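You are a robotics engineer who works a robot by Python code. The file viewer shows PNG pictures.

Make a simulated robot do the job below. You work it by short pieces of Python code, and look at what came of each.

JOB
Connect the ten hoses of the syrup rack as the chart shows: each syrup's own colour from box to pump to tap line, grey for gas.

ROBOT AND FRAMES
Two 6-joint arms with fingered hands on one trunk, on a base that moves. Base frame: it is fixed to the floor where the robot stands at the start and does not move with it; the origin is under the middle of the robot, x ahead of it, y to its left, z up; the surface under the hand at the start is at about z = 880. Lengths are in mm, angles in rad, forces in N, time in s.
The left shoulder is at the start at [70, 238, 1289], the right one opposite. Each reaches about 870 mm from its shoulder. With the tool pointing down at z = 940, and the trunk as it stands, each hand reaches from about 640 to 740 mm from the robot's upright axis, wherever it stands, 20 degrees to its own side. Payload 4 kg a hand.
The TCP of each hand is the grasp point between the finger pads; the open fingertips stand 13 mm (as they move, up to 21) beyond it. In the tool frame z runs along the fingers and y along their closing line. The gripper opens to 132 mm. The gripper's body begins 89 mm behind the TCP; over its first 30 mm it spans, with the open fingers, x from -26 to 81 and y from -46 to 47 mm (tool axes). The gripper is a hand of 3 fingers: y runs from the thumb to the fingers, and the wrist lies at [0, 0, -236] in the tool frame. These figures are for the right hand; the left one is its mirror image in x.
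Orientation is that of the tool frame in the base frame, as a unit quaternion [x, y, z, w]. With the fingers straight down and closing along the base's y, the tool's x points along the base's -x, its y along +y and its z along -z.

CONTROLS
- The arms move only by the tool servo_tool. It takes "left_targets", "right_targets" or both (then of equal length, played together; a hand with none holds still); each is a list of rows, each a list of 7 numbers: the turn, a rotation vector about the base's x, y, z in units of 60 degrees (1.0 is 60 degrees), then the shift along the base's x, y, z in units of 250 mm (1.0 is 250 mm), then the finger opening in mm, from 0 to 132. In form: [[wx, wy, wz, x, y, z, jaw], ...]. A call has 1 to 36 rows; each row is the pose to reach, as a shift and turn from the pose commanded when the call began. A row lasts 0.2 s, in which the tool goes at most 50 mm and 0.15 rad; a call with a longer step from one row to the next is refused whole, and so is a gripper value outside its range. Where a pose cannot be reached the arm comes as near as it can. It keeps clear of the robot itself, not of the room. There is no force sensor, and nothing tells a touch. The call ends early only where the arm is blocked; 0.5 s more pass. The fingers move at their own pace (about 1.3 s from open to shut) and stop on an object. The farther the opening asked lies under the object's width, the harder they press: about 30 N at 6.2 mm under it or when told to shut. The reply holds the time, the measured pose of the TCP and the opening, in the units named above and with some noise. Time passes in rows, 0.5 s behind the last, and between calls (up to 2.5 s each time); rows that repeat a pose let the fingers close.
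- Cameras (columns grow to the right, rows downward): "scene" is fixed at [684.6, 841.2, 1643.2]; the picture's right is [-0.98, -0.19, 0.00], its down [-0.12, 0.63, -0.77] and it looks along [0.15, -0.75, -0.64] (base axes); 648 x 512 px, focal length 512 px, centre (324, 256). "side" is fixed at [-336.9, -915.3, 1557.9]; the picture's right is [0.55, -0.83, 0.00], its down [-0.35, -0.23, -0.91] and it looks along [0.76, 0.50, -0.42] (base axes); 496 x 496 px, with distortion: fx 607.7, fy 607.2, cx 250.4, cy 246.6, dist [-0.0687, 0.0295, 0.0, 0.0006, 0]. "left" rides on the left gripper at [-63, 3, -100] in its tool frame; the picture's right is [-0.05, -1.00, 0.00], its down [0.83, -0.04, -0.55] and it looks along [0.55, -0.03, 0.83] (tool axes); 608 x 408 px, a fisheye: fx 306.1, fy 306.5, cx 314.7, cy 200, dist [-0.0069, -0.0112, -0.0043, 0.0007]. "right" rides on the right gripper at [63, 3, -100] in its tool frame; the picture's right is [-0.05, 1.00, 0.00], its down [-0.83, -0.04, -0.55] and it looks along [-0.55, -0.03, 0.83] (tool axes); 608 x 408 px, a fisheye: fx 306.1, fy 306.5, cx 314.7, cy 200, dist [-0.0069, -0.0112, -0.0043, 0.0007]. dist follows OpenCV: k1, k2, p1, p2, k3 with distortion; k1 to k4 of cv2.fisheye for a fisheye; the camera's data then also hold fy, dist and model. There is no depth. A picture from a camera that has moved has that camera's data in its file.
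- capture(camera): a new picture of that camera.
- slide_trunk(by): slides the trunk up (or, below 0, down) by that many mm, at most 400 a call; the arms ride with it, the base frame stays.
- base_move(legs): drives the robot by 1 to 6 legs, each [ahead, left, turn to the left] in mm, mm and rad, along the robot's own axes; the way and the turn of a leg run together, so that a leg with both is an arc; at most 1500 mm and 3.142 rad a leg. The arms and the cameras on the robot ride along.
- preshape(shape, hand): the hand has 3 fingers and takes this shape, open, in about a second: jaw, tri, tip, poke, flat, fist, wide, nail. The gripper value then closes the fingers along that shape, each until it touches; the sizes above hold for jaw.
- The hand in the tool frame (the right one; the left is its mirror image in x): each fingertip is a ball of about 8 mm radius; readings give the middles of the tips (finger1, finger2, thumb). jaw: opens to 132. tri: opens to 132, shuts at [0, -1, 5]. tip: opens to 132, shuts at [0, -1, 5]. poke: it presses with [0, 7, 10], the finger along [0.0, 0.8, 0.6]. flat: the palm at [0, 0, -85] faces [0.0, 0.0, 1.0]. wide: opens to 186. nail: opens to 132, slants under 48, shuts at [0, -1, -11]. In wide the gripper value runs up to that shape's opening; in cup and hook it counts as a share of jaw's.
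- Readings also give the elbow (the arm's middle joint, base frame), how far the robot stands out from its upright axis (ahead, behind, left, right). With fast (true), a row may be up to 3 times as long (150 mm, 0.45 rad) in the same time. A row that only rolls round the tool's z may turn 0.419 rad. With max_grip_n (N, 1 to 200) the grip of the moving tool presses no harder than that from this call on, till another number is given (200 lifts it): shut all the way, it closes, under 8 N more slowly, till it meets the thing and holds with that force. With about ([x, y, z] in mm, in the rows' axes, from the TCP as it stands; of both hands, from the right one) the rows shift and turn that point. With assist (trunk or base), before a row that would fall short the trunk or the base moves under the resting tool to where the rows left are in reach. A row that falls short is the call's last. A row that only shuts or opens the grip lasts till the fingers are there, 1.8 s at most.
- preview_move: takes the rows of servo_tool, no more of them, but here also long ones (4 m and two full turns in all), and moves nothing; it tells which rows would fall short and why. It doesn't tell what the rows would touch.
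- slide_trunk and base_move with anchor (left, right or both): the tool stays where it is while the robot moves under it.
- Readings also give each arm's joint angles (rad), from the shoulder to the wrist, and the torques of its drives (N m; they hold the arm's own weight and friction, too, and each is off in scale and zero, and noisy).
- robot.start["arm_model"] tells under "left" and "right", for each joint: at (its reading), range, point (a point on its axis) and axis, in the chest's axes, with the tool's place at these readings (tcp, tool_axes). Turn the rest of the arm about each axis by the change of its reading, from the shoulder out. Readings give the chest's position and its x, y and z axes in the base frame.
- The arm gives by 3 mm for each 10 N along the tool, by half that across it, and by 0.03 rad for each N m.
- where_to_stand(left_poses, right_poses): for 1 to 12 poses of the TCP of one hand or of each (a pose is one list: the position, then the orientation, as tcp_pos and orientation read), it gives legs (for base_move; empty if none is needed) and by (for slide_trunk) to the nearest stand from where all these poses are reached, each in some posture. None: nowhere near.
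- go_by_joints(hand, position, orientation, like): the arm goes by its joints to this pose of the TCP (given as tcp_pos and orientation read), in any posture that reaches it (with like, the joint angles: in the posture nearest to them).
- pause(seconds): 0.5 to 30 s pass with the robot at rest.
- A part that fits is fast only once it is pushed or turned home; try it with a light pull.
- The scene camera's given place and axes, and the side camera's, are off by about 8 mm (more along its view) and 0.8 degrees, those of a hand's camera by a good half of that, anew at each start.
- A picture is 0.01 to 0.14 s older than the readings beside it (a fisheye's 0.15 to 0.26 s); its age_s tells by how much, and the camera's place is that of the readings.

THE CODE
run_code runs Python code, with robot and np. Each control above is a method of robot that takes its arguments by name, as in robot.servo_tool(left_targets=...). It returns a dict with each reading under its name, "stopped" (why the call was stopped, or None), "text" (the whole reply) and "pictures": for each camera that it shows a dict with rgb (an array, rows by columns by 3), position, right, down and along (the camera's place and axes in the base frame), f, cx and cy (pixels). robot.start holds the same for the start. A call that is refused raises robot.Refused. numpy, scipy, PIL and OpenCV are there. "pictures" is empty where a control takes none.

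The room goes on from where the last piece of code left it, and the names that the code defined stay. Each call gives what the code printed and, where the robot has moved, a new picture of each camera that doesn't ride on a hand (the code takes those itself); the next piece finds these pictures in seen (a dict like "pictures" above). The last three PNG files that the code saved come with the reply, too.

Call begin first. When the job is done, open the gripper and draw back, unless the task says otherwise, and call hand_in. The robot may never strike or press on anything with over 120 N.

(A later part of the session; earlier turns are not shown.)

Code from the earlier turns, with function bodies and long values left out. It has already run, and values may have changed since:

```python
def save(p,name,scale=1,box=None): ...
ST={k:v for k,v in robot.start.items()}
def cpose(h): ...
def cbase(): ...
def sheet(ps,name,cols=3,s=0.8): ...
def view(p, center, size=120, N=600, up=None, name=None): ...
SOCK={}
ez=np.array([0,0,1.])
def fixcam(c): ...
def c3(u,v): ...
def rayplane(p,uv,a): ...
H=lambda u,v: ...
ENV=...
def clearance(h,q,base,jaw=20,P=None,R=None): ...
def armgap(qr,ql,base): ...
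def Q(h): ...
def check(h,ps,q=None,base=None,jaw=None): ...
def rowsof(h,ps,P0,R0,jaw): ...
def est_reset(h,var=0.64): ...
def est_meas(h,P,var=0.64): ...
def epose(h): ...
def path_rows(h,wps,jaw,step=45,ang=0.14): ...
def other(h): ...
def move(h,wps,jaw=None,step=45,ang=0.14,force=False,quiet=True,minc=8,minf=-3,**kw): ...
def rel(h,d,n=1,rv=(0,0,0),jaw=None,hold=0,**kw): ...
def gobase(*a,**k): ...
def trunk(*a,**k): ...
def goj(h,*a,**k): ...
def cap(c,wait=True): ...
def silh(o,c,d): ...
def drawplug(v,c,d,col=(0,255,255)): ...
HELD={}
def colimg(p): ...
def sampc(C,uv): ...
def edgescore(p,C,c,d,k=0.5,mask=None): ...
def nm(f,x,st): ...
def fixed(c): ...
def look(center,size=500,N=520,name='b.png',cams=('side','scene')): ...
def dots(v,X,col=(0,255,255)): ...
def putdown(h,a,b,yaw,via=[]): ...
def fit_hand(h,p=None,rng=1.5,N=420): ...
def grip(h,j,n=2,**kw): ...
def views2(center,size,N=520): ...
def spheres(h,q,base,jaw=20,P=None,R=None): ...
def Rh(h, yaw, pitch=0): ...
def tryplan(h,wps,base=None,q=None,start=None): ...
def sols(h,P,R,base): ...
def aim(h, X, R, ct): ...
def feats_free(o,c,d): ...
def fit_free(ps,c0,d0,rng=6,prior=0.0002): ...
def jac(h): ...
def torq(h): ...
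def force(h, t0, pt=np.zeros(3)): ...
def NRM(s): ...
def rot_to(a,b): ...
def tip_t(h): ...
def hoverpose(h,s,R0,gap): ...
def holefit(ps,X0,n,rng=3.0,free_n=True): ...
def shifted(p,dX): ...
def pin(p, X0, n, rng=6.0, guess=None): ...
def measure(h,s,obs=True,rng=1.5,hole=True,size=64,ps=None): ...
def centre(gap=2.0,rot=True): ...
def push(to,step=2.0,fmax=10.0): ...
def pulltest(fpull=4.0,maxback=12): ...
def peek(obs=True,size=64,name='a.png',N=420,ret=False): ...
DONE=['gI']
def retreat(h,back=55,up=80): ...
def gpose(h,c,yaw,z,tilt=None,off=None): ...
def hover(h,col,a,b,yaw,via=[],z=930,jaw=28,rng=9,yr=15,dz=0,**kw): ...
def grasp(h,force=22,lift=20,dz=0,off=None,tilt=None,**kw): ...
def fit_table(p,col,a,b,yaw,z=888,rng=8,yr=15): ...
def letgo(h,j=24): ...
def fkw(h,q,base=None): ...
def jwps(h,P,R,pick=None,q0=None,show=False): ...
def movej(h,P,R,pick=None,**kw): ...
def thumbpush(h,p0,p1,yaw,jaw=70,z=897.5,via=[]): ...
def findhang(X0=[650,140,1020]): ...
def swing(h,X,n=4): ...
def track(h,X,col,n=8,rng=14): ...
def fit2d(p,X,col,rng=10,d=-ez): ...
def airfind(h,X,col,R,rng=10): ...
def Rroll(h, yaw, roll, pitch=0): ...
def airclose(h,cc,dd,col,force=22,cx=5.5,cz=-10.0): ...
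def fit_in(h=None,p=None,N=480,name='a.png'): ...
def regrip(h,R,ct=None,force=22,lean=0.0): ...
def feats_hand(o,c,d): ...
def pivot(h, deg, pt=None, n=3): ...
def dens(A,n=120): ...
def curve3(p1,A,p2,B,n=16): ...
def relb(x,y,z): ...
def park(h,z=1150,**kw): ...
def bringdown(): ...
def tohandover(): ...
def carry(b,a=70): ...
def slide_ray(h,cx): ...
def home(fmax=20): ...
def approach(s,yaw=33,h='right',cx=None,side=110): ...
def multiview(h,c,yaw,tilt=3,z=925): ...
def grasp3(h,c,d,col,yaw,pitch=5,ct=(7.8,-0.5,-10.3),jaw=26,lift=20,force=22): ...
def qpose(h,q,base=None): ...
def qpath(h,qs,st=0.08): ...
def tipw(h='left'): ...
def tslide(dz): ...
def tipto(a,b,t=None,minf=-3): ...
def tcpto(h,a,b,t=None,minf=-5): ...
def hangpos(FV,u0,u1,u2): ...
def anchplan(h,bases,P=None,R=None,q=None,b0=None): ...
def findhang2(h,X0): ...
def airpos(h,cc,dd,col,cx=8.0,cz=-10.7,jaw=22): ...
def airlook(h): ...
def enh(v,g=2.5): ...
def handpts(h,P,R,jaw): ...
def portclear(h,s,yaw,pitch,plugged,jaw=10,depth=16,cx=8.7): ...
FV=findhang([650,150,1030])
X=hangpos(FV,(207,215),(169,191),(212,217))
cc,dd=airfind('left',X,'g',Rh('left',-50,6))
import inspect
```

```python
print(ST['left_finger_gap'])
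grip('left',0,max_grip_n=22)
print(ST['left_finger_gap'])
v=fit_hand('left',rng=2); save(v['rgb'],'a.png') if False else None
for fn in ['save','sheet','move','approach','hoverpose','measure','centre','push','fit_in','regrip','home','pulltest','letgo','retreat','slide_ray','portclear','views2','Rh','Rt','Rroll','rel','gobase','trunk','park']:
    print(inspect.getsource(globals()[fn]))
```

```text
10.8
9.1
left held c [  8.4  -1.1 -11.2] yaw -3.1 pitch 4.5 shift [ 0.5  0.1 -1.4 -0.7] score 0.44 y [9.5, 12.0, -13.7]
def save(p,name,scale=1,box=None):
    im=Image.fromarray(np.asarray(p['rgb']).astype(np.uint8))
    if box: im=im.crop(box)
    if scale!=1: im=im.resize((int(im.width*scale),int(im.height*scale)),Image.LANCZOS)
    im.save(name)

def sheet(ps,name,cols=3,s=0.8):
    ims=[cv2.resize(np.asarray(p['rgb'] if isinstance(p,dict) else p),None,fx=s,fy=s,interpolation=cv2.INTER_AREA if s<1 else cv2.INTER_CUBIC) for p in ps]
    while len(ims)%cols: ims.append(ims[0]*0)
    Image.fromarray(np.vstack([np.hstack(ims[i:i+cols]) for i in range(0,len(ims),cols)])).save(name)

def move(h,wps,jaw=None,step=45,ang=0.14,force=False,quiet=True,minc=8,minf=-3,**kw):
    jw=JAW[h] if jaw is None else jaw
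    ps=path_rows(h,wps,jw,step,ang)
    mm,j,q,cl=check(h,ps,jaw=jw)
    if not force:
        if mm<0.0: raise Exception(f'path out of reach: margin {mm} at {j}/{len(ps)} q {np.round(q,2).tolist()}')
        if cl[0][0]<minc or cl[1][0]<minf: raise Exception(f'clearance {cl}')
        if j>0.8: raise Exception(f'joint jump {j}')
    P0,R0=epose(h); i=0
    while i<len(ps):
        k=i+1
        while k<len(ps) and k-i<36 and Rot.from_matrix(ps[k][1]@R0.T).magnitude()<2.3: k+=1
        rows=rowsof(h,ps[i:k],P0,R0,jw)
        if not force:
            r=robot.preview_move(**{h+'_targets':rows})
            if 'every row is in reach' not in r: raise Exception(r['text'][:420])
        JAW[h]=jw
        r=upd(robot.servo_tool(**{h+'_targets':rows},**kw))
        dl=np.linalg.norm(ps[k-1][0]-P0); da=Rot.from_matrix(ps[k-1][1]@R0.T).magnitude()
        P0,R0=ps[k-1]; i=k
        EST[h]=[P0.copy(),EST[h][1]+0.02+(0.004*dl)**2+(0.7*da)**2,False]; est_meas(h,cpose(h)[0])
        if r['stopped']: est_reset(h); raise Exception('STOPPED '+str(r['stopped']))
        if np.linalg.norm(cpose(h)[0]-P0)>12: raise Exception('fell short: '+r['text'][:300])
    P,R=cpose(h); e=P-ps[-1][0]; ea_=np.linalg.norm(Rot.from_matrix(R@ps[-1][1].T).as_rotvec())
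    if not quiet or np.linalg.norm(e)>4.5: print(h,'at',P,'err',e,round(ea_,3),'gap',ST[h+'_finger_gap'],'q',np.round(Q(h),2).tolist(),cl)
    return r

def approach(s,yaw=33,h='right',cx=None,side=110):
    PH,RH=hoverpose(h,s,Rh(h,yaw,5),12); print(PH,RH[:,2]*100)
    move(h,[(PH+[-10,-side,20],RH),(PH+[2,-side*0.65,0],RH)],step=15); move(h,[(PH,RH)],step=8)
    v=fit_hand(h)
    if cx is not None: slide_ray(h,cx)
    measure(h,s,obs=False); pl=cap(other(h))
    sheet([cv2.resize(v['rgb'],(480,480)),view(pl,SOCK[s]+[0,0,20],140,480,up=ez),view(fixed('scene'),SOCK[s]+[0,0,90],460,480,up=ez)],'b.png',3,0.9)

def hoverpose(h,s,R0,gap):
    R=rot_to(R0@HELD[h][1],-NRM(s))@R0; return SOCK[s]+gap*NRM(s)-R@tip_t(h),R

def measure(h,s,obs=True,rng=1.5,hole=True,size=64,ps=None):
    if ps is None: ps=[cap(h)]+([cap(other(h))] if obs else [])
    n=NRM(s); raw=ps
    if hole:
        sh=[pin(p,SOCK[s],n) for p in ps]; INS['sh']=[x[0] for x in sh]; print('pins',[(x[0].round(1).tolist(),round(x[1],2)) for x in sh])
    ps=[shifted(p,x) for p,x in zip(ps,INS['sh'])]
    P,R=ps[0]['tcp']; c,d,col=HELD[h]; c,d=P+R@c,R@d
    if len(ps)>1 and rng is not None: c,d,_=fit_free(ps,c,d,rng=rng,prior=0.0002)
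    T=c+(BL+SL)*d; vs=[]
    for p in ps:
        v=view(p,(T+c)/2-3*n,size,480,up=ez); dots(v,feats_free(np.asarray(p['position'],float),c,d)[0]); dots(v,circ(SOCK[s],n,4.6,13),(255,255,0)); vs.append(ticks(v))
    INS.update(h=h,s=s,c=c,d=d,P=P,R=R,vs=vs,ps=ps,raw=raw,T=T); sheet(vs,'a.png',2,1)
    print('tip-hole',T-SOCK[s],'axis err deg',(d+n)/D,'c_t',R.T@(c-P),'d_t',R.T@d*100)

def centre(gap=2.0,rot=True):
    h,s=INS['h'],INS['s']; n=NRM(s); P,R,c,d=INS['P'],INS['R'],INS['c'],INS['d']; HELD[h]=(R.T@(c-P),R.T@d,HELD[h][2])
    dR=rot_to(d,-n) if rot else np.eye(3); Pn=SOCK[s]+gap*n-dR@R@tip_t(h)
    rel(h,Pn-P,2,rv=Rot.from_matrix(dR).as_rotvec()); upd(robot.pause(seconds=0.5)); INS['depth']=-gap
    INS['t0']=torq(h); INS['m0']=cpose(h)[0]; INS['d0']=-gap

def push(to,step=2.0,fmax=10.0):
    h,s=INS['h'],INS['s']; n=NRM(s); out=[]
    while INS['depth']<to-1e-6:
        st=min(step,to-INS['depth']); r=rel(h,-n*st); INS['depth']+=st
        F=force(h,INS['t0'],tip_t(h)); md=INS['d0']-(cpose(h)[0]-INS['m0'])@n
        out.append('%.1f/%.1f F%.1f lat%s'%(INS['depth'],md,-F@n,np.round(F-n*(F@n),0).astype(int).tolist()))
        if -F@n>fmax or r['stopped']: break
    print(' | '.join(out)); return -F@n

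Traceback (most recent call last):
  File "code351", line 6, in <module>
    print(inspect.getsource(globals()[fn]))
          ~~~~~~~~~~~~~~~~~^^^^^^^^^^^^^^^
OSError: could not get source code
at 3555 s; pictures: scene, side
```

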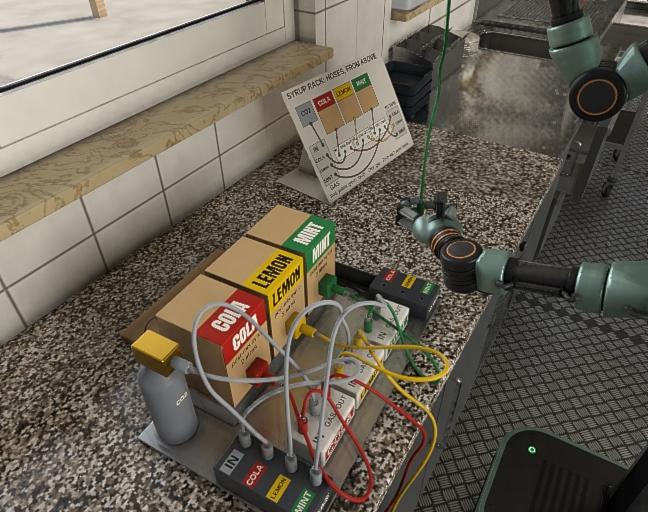

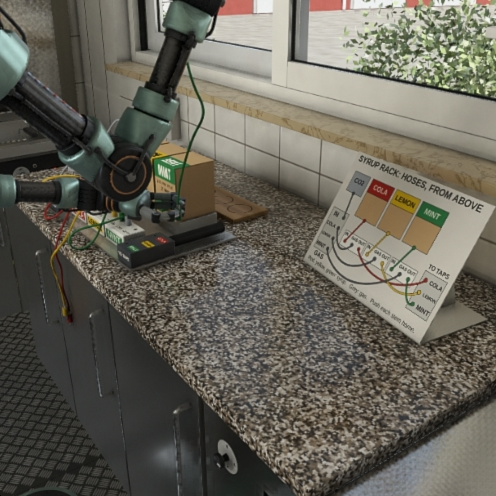

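```python
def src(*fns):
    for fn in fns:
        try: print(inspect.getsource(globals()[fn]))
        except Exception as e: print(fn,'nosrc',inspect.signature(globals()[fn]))
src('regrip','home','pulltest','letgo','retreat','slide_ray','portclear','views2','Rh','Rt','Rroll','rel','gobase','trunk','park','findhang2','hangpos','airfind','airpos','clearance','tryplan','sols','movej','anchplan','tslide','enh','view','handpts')
print(ENV)
```

```text
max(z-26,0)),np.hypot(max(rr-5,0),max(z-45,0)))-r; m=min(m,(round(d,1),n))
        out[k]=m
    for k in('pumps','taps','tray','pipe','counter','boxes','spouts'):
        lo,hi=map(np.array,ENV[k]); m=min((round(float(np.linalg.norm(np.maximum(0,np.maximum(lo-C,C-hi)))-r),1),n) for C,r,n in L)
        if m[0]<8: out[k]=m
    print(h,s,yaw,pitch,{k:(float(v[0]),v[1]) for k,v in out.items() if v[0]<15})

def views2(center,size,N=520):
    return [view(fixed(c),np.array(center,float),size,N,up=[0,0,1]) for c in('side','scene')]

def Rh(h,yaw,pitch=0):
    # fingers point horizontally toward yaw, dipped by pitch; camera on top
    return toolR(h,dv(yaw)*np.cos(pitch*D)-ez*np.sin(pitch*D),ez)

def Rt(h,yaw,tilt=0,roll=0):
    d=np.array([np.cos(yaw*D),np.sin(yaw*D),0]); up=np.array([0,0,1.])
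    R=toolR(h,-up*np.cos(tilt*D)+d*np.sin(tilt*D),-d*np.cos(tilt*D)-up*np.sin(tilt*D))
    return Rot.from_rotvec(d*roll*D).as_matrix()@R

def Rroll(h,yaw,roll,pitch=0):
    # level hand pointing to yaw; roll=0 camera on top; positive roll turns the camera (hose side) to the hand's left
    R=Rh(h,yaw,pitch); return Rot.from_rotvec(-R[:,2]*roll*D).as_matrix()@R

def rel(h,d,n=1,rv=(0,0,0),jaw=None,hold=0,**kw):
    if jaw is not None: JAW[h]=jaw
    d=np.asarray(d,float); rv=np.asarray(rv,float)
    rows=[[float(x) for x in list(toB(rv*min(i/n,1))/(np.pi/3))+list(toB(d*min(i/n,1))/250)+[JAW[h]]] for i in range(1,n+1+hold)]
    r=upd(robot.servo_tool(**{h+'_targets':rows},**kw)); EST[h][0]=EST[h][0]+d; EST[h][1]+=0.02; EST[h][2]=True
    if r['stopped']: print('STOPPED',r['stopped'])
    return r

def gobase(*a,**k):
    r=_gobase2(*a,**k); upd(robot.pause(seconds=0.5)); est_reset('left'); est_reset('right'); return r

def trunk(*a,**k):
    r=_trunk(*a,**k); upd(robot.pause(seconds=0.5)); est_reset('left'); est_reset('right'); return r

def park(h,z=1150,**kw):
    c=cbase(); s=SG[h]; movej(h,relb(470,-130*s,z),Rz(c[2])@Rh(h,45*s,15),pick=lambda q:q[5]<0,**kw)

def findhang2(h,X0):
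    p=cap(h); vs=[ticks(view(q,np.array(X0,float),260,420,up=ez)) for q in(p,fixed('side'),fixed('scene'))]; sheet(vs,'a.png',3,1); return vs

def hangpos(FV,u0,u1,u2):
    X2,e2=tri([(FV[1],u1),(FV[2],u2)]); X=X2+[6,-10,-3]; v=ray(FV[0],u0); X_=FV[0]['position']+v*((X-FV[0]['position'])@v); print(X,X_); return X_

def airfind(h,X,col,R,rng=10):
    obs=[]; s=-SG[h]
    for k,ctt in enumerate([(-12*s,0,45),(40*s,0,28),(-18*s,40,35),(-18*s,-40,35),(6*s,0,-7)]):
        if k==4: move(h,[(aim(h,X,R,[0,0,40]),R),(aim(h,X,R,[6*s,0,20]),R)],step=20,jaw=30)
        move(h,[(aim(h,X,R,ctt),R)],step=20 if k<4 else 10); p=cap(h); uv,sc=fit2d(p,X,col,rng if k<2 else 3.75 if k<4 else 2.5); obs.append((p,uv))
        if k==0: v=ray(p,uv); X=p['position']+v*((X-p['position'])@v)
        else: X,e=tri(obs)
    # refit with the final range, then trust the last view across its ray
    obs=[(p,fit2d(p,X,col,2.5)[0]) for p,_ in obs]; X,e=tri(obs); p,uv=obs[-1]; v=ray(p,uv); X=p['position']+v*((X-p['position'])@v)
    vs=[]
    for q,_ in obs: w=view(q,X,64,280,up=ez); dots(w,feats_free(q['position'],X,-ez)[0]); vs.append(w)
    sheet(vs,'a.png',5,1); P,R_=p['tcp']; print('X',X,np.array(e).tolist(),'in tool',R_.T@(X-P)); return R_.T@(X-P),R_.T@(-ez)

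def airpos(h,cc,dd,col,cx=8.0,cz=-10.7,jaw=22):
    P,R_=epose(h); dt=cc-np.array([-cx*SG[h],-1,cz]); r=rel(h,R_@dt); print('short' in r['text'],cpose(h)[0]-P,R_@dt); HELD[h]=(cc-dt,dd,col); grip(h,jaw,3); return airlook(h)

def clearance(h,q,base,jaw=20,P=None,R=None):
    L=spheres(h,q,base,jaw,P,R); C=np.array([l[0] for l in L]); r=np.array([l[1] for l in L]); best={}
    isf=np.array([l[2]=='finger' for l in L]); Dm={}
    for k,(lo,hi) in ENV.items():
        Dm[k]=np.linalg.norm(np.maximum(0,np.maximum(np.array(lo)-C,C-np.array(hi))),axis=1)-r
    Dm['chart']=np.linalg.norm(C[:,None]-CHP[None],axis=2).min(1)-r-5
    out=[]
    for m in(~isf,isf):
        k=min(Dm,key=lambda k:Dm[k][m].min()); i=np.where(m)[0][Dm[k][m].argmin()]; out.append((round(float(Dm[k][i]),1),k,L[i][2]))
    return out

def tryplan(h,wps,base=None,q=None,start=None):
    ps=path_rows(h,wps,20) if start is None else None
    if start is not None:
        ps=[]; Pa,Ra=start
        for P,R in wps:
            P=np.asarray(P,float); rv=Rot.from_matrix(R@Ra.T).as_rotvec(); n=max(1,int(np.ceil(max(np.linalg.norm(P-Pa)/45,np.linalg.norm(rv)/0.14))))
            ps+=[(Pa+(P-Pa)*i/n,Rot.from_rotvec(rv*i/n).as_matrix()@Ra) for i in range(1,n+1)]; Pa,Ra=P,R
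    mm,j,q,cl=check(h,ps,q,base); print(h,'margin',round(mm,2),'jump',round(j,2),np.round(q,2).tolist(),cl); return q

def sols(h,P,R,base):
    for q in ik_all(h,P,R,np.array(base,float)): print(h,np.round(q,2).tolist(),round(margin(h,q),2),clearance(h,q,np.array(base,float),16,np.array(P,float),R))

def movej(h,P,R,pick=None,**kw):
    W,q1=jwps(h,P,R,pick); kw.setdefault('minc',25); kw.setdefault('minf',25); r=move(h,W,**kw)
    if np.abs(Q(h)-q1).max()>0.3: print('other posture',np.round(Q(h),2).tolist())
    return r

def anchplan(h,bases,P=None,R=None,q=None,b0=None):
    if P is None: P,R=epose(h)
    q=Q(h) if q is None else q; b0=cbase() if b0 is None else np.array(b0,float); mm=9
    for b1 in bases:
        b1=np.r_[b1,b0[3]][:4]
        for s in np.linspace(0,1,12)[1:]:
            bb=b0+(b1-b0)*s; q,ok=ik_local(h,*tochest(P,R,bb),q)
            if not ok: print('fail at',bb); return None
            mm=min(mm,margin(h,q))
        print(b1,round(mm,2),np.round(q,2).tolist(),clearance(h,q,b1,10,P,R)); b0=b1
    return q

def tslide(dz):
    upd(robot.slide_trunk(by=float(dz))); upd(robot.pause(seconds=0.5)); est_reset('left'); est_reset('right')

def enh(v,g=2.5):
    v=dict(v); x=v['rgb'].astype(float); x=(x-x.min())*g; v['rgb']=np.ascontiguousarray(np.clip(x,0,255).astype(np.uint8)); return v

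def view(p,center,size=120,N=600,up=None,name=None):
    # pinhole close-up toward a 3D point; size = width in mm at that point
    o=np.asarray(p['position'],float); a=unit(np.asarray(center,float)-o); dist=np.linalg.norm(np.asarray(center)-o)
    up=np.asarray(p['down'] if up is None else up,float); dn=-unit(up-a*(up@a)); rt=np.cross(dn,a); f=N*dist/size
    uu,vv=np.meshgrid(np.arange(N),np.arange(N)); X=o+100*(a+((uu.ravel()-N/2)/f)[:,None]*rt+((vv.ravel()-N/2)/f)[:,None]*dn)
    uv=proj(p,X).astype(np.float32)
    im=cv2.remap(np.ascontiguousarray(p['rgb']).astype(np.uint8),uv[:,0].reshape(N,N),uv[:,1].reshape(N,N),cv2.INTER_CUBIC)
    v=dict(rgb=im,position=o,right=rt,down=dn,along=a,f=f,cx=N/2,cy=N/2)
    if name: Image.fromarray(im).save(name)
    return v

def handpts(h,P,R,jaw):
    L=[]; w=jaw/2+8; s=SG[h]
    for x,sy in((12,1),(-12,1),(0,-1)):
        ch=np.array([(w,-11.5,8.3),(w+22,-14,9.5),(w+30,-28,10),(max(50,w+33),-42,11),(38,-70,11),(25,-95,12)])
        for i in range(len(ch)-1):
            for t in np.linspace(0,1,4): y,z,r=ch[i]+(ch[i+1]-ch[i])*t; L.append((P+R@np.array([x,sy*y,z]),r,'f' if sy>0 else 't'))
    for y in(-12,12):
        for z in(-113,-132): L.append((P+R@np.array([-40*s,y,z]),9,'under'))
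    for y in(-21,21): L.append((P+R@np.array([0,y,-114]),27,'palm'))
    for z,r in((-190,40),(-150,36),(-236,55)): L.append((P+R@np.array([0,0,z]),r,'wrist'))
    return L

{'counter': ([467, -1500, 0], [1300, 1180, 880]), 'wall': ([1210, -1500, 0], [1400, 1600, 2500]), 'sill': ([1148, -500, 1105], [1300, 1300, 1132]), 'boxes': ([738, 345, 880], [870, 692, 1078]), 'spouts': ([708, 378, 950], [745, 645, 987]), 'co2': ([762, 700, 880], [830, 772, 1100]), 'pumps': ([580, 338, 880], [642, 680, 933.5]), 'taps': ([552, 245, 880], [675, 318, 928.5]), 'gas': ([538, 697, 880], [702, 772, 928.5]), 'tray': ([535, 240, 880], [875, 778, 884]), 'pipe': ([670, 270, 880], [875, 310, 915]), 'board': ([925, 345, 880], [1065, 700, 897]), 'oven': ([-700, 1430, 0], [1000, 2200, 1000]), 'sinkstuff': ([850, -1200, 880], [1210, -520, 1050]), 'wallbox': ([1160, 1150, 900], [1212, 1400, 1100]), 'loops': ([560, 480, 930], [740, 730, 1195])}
at 3555 s; pictures: none, as the robot has not moved
```

```python
bringdown()
print(cbase(),cpose('left')[0],cpose('right')[0],ST['left_finger_gap'],ST['right_finger_gap'])
```

```text
left held c [  8.6  -1.1 -11.3] yaw -2.9 pitch 4.2 shift [ 0.3 -0.1 -0.2  0.3] score 0.46 y [9.5, 12.0, -13.7]
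right held c [ -7.6  -1.1 -10. ] yaw 2.7 pitch 3.8 shift [-0.1 -0.3 -0.8 -0.9] score 0.48 y [8.4, 12.0, -14.1]
[ 112.8  152.2   -0.  1487.9] [ 581.2  229.5 1100.6] [ 589.9   30.9 1120.6] 8.1 7.8
at 3571 s; pictures: scene, side, a.png, b.png
```

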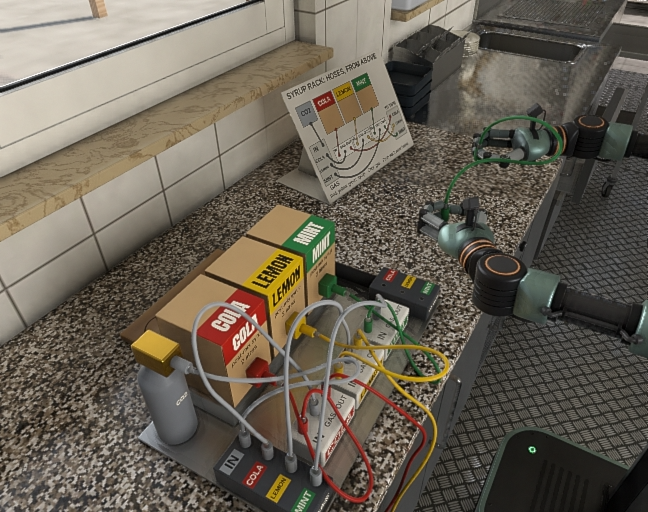

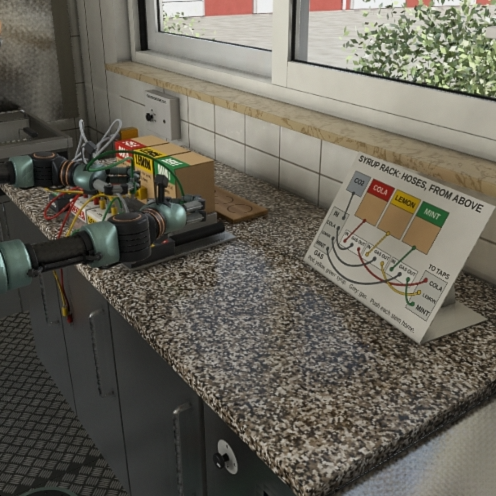

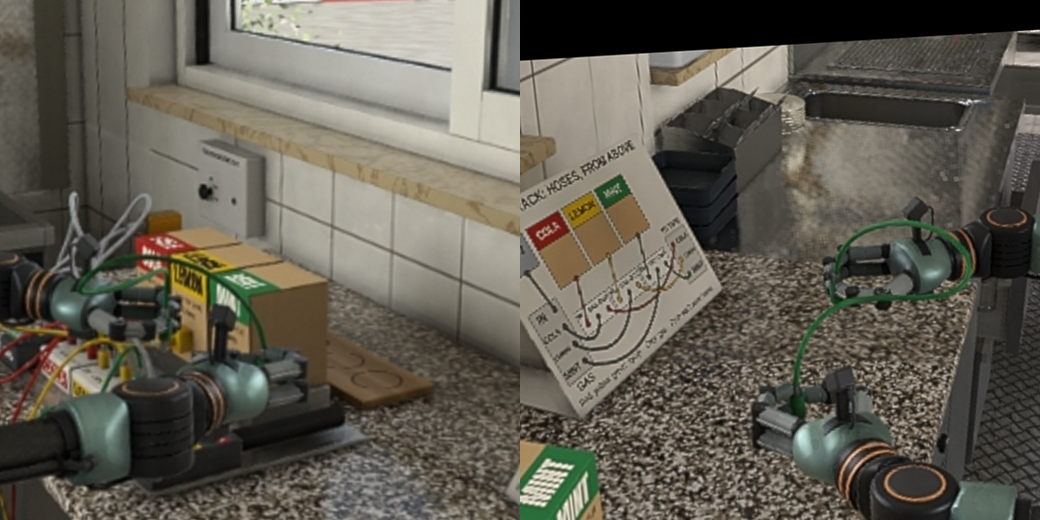

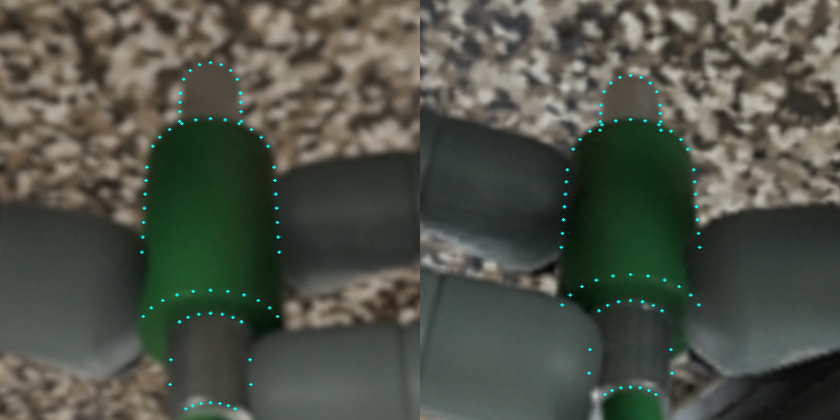

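```python
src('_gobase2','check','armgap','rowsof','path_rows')
PH,RH=hoverpose('right','mO',Rh('right',26.5,5),12); print(PH,RH[:,2])
for z in(1300,1350,1420,1488):
    print(z); sols('right',PH,RH,[70,452,0,z])
print(np.round(Q('right'),2).tolist(),np.round(Q('left'),2).tolist())
pl=['gI','CO2','cI','bC','gC','cG','cO','lI','bL','gL','lG','lO','mI','bM','gM','mG']
pl=[p for p in pl if p in SOCK and p[0] in 'clm']
for yaw in(22,24,26,28,30):
    for pt in(3,6): portclear('right','mO',yaw,pt,pl,cx=7.6)
```

```text
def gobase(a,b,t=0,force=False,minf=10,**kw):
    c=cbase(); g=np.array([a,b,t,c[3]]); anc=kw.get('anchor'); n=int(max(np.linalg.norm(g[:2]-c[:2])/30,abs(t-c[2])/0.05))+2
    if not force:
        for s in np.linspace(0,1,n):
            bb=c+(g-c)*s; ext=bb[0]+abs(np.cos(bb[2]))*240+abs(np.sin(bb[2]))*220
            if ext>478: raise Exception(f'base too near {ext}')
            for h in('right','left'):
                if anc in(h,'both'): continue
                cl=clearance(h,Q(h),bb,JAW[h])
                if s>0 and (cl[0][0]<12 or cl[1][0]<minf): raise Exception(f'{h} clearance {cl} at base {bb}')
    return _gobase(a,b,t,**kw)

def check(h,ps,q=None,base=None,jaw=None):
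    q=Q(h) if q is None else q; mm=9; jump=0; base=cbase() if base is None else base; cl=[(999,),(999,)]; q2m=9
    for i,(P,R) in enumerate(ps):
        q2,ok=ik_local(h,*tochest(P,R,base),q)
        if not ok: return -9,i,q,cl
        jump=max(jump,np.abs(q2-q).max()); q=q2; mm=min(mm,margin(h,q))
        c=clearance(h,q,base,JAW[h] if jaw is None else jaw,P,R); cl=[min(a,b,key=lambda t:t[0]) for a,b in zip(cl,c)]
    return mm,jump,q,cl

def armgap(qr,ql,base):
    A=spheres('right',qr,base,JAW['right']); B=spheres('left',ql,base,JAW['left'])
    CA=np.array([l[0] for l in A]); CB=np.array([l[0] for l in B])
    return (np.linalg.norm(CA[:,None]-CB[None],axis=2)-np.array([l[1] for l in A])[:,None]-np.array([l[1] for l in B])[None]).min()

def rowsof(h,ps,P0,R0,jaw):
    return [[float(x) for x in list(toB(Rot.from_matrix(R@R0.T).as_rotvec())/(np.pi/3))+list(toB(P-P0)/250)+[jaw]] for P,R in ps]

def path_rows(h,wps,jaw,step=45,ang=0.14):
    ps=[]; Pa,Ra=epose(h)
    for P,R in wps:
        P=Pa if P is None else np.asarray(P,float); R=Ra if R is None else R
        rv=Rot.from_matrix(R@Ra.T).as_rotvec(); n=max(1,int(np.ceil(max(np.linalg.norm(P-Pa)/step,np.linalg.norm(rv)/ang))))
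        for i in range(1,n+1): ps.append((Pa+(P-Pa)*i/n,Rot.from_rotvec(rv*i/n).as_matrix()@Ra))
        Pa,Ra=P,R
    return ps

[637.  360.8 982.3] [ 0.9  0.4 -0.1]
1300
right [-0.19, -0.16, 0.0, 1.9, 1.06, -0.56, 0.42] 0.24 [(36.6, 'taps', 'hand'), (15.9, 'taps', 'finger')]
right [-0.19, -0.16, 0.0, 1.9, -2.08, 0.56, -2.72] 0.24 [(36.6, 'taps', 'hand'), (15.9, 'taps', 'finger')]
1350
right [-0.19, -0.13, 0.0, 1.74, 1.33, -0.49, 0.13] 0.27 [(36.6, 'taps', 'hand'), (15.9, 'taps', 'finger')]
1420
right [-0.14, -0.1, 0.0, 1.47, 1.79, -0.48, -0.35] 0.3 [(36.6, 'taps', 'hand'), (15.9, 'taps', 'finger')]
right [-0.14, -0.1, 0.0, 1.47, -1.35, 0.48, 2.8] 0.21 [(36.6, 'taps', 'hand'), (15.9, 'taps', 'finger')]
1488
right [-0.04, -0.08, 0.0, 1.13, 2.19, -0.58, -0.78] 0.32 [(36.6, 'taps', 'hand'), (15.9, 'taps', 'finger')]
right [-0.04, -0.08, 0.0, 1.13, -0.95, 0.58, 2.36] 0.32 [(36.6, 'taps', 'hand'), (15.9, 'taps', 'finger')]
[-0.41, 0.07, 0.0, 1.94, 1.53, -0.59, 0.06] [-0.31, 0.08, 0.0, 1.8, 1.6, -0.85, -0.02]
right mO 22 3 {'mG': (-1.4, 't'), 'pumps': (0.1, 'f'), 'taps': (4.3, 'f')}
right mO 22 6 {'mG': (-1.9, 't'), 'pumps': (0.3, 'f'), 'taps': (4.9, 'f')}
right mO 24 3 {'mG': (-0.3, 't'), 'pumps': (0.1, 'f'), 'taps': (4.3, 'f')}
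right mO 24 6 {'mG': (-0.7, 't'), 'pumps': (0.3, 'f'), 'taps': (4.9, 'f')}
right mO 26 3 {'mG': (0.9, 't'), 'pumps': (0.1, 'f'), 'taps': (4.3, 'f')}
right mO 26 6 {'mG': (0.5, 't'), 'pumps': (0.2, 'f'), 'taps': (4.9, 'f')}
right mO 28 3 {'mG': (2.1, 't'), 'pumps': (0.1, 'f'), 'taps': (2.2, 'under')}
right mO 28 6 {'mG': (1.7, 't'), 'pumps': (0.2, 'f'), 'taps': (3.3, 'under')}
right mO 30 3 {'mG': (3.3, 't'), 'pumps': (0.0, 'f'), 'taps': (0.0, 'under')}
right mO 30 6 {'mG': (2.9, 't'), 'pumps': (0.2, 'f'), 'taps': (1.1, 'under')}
at 3571 s; pictures: none, as the robot has not moved
```

```python
move('left',[((538,205,1230),Rh('left',-58,5))],step=20,ang=0.1)
move('right',[((630,-30,1150),Rh('right',27,5))],step=20,ang=0.1)
trunk(1425)
print(cbase(),cpose('left')[0],cpose('right')[0],armgap(Q('right'),Q('left'),cbase()))
gobase(70,452,0)
print(cbase(),cpose('left')[0],cpose('right')[0],ST['left_finger_gap'],ST['right_finger_gap'])
sheet(views2((590,380,1080),560,520),'a.png',2,1)
```

```text
trunk 1426
[ 112.8  152.2   -0.  1425.6] [ 537.9  204.  1166.3] [ 631.   -29.  1086.4] 206.28770035049698
base [ 68.3 447.1] 0.006 1425
[  68.3  447.2    0.  1426.4] [ 492.4  507.7 1168. ] [ 589.8  274.5 1086.3] 8.1 7.8
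at 3579 s; pictures: scene, side, a.png
```

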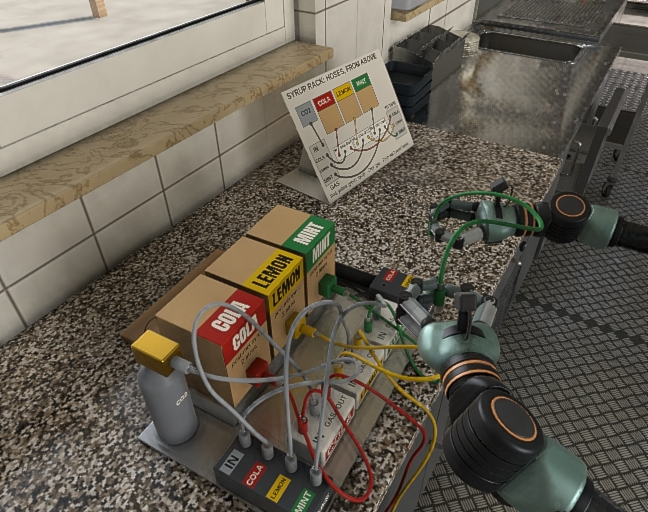

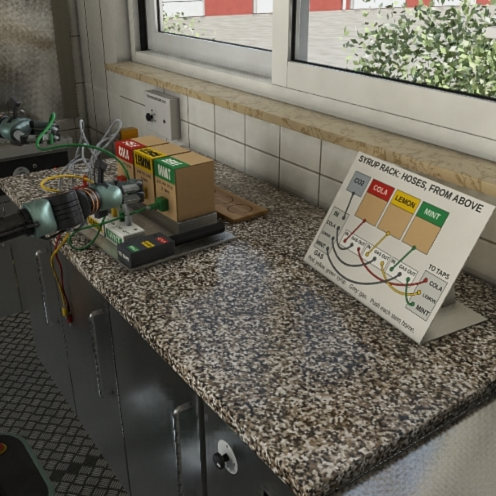

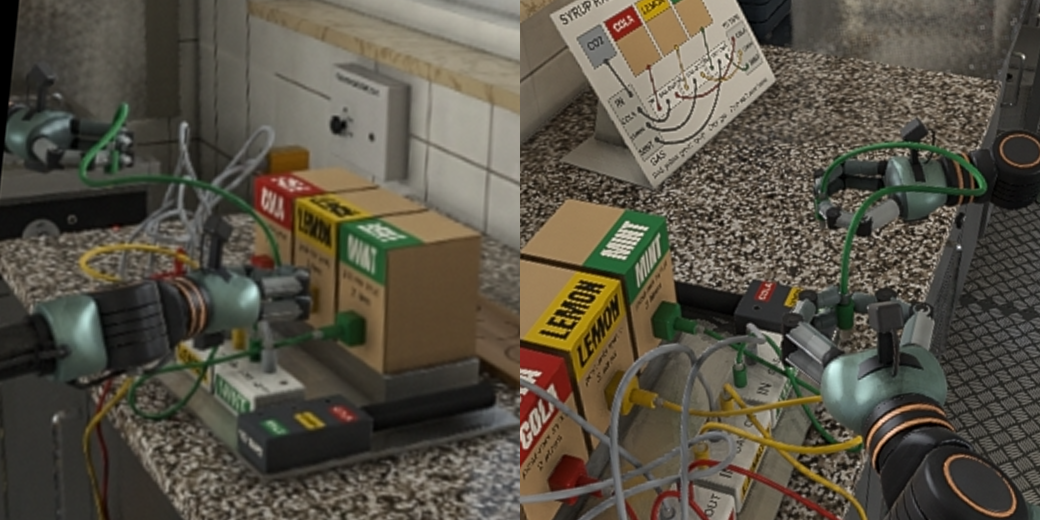

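```python
approach('mO',27,'right',-8,side=90)
```

```text
[637.  360.9 982.3] [88.7 45.6 -6.6]
right held c [ -7.7  -1.2 -10. ] yaw 2.6 pitch 4.1 shift [ 0.1 -0.1 -0.1 -0.4] score 0.43 y [8.4, 12.0, -14.1]
c_t [-8.  -1.2 -9.5]
pins [([0.3, -0.3, 0.1], np.float64(1.04))]
tip-hole [ 1.   0.5 11.2] axis err deg [0.5 0.4 0. ] c_t [-8.  -1.2 -9.5] d_t [-99.6   4.5   7.2]
at 3586 s; pictures: scene, side, a.png, b.png
```

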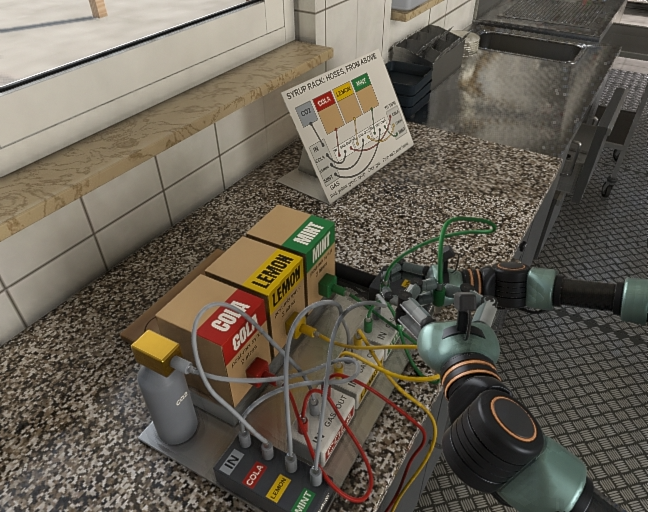

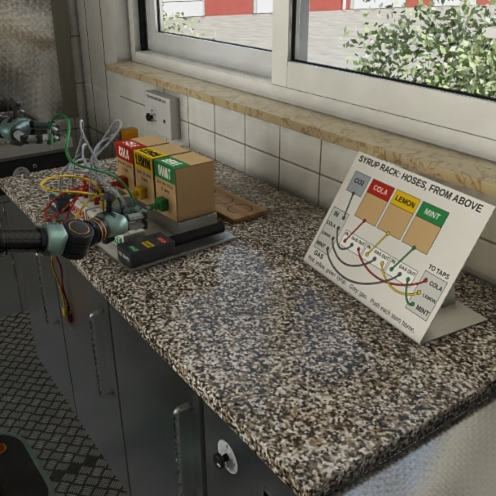

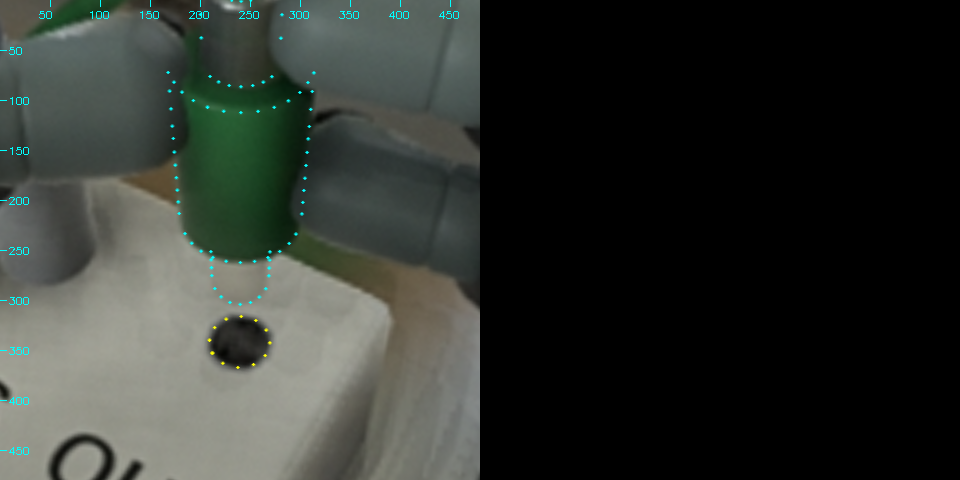

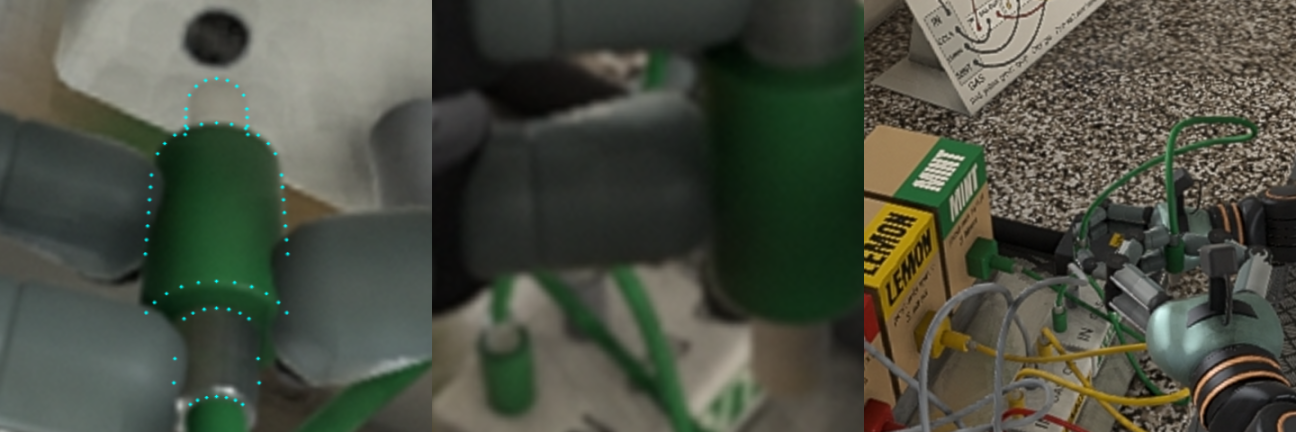

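```python
centre(3); measure('right','mO',obs=False); centre(2); push(12,1.5,7); fit_in(name='b.png')
```

```text
pins [([0.7, -0.9, 0.1], np.float64(0.74))]
tip-hole [ 0.4 -0.5  3. ] axis err deg [-0.   0.2  0. ] c_t [-8.  -1.2 -9.5] d_t [-99.6   4.5   7.2]
-0.5/-0.4 F-0.0 lat[1, 0, 0] | 1.0/0.1 F-0.0 lat[1, 0, 0] | 2.5/2.8 F0.5 lat[1, 2, 0] | 4.0/3.9 F2.1 lat[2, 3, 0] | 5.5/4.4 F2.2 lat[1, 1, 0] | 7.0/4.8 F4.2 lat[1, 1, 0] | 8.5/6.1 F3.0 lat[1, 0, 0] | 10.0/8.3 F3.4 lat[1, 2, 0] | 11.5/10.0 F4.5 lat[0, 2, 0] | 12.0/10.0 F4.7 lat[0, 2, 0]
depth 10.4 lean away -0.1 left 0.9 off 0.0 -0.6 score 0.48 c_t [-7.9 -1.  -9.3] d_t [-99.6   5.2   7.4]
at 3595 s; pictures: scene, side, a.png, b.png
```

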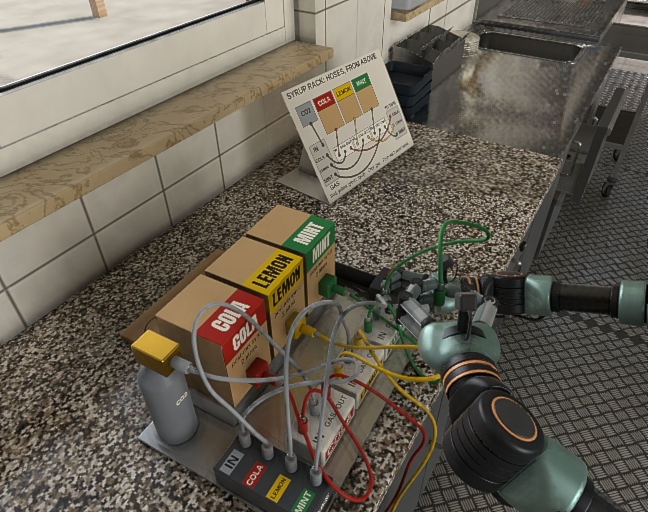

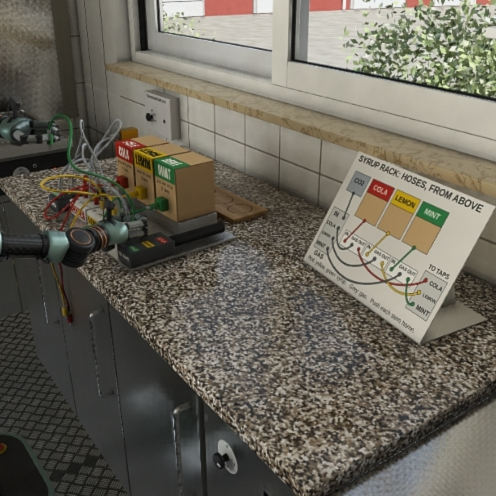

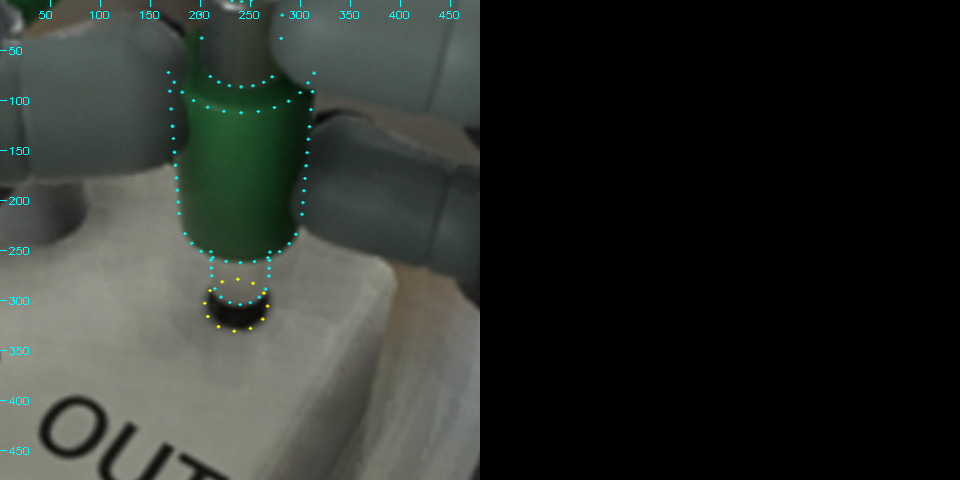

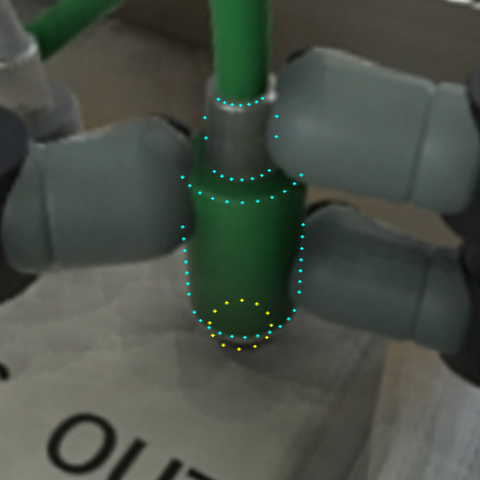

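```python
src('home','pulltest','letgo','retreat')
push(29,1.5,20); fit_in(name='a.png'); pulltest(4,18); fit_in(name='b.png')
```

```text
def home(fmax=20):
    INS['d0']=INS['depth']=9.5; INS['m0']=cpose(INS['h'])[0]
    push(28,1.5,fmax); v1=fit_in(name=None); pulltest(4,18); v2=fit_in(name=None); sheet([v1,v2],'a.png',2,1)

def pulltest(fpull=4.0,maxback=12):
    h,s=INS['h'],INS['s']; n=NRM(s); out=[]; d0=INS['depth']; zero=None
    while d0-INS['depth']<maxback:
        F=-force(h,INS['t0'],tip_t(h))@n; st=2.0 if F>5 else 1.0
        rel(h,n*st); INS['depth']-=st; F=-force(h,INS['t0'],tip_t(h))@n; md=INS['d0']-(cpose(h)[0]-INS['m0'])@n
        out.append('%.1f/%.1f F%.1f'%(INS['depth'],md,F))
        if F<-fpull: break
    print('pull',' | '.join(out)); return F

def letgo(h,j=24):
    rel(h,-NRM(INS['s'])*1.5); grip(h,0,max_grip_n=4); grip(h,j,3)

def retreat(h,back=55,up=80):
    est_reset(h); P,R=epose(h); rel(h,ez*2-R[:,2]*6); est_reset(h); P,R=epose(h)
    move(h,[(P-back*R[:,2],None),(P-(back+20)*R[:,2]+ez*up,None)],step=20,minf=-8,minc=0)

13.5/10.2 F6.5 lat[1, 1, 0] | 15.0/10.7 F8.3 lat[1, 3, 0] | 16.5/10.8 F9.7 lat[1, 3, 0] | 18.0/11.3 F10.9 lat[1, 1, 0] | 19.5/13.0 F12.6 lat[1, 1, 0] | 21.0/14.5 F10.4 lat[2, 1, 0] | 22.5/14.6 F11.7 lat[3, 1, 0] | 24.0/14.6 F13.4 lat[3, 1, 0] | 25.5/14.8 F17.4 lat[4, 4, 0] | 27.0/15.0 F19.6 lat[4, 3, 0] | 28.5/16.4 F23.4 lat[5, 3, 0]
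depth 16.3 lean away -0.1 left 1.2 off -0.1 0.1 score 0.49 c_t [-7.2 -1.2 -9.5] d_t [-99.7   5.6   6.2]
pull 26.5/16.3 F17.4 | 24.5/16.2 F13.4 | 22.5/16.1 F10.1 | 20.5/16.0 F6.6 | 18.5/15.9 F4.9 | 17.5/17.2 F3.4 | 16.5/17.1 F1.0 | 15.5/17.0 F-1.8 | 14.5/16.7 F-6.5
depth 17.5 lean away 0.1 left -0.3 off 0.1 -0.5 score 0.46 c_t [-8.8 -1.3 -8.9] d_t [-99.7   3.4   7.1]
at 3605 s; pictures: scene, side, a.png, b.png
```

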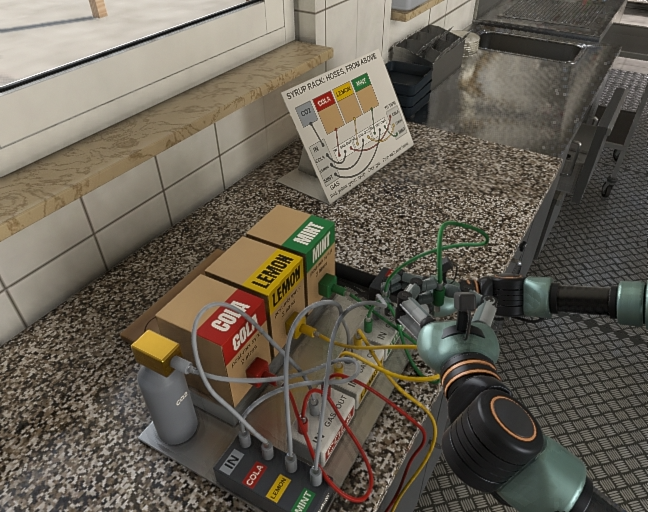

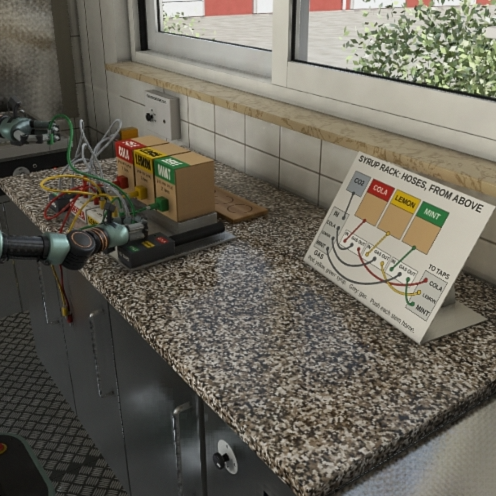

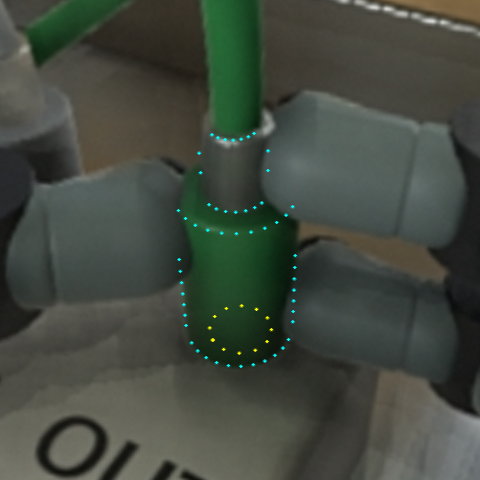

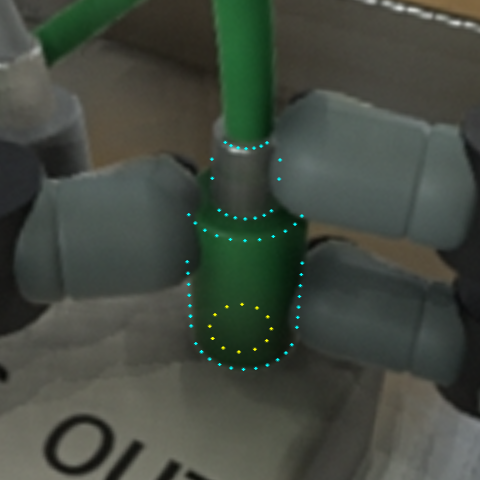

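```python
letgo('right',20)
rel('right',np.array([0.9,-1.8,1.5]))
v0=view(cap('right'),SOCK['mO']+[0,0,15],90,480,up=ez)
retreat('right',back=60,up=20)
DONE.append('mO'); HELD.pop('right')
v1=view(cap('right'),SOCK['mO']+[0,15,15],160,480,up=ez)
sheet([v0,v1],'a.png',2,1)
sheet(views2((590,380,1030),460,520),'b.png',2,1)
print(cpose('right')[0])
```

```text
[559.5 321.4 984.6]
at 3612 s; pictures: scene, side, a.png, b.png
```

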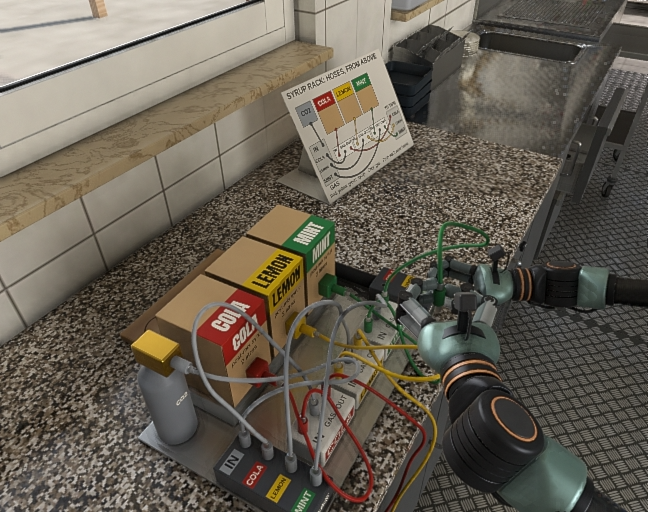

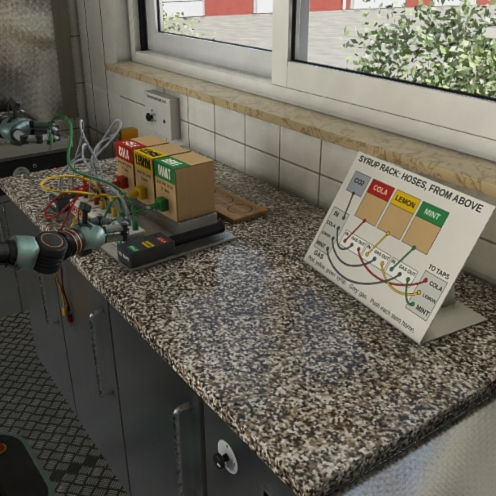

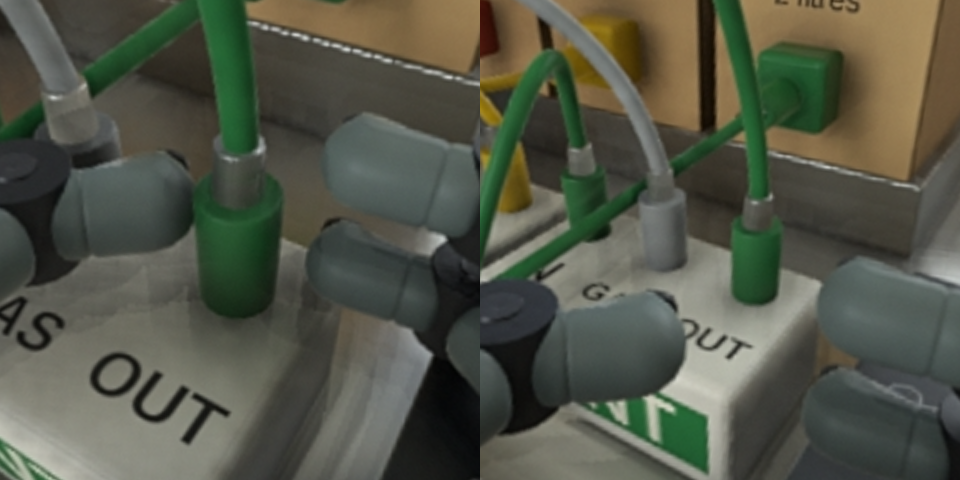

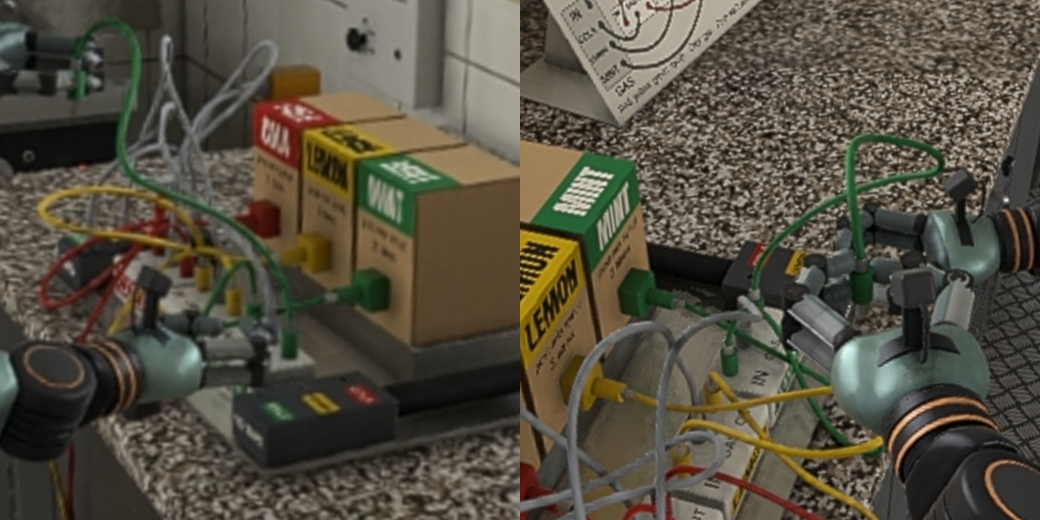

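```python
move('right',[((520,240,1020),Rh('right',27,5)),((490,180,1120),Rh('right',20,10))],step=25)
gobase(70,240,0)
move('left',[((530,430,1170),Rh('left',-10,5))],step=20,ang=0.1)
print(cpose('left')[0],cpose('right')[0],ST['left_finger_gap'])
for yaw in(0,8,15,22):
    portclear('left','tM',yaw,5,pl+['mO'],cx=8.5)
PH,RH=hoverpose('left','tM',Rh('left',15,5),12); print(PH)
for b in(20,50): sols('left',PH,RH,[70,b,0,1425])
sheet(views2((590,380,1030),460,520),'b.png',2,1)
```

```text
Traceback (most recent call last):
  File "code360", line 1, in <module>
    move('right',[((520,240,1020),Rh('right',27,5)),((490,180,1120),Rh('right',20,10))],step=25)
    ~~~~^^^^^^^^^^^^^^^^^^^^^^^^^^^^^^^^^^^^^^^^^^^^^^^^^^^^^^^^^^^^^^^^^^^^^^^^^^^^^^^^^^^^^^^^
  File "code28", line 24, in move
    if mm<0.0: raise Exception(f'path out of reach: margin {mm} at {j}/{len(ps)} q {np.round(q,2).tolist()}')
               ^^^^^^^^^^^^^^^^^^^^^^^^^^^^^^^^^^^^^^^^^^^^^^^^^^^^^^^^^^^^^^^^^^^^^^^^^^^^^^^^^^^^^^^^^^^^^^
Exception: path out of reach: margin -1.9688832684647406 at 1.699030252252686/9 q [-0.86, 0.97, 0.0, 2.29, 4.83, -0.3, -2.58]
at 3612 s; pictures: none, as the robot has not moved
```

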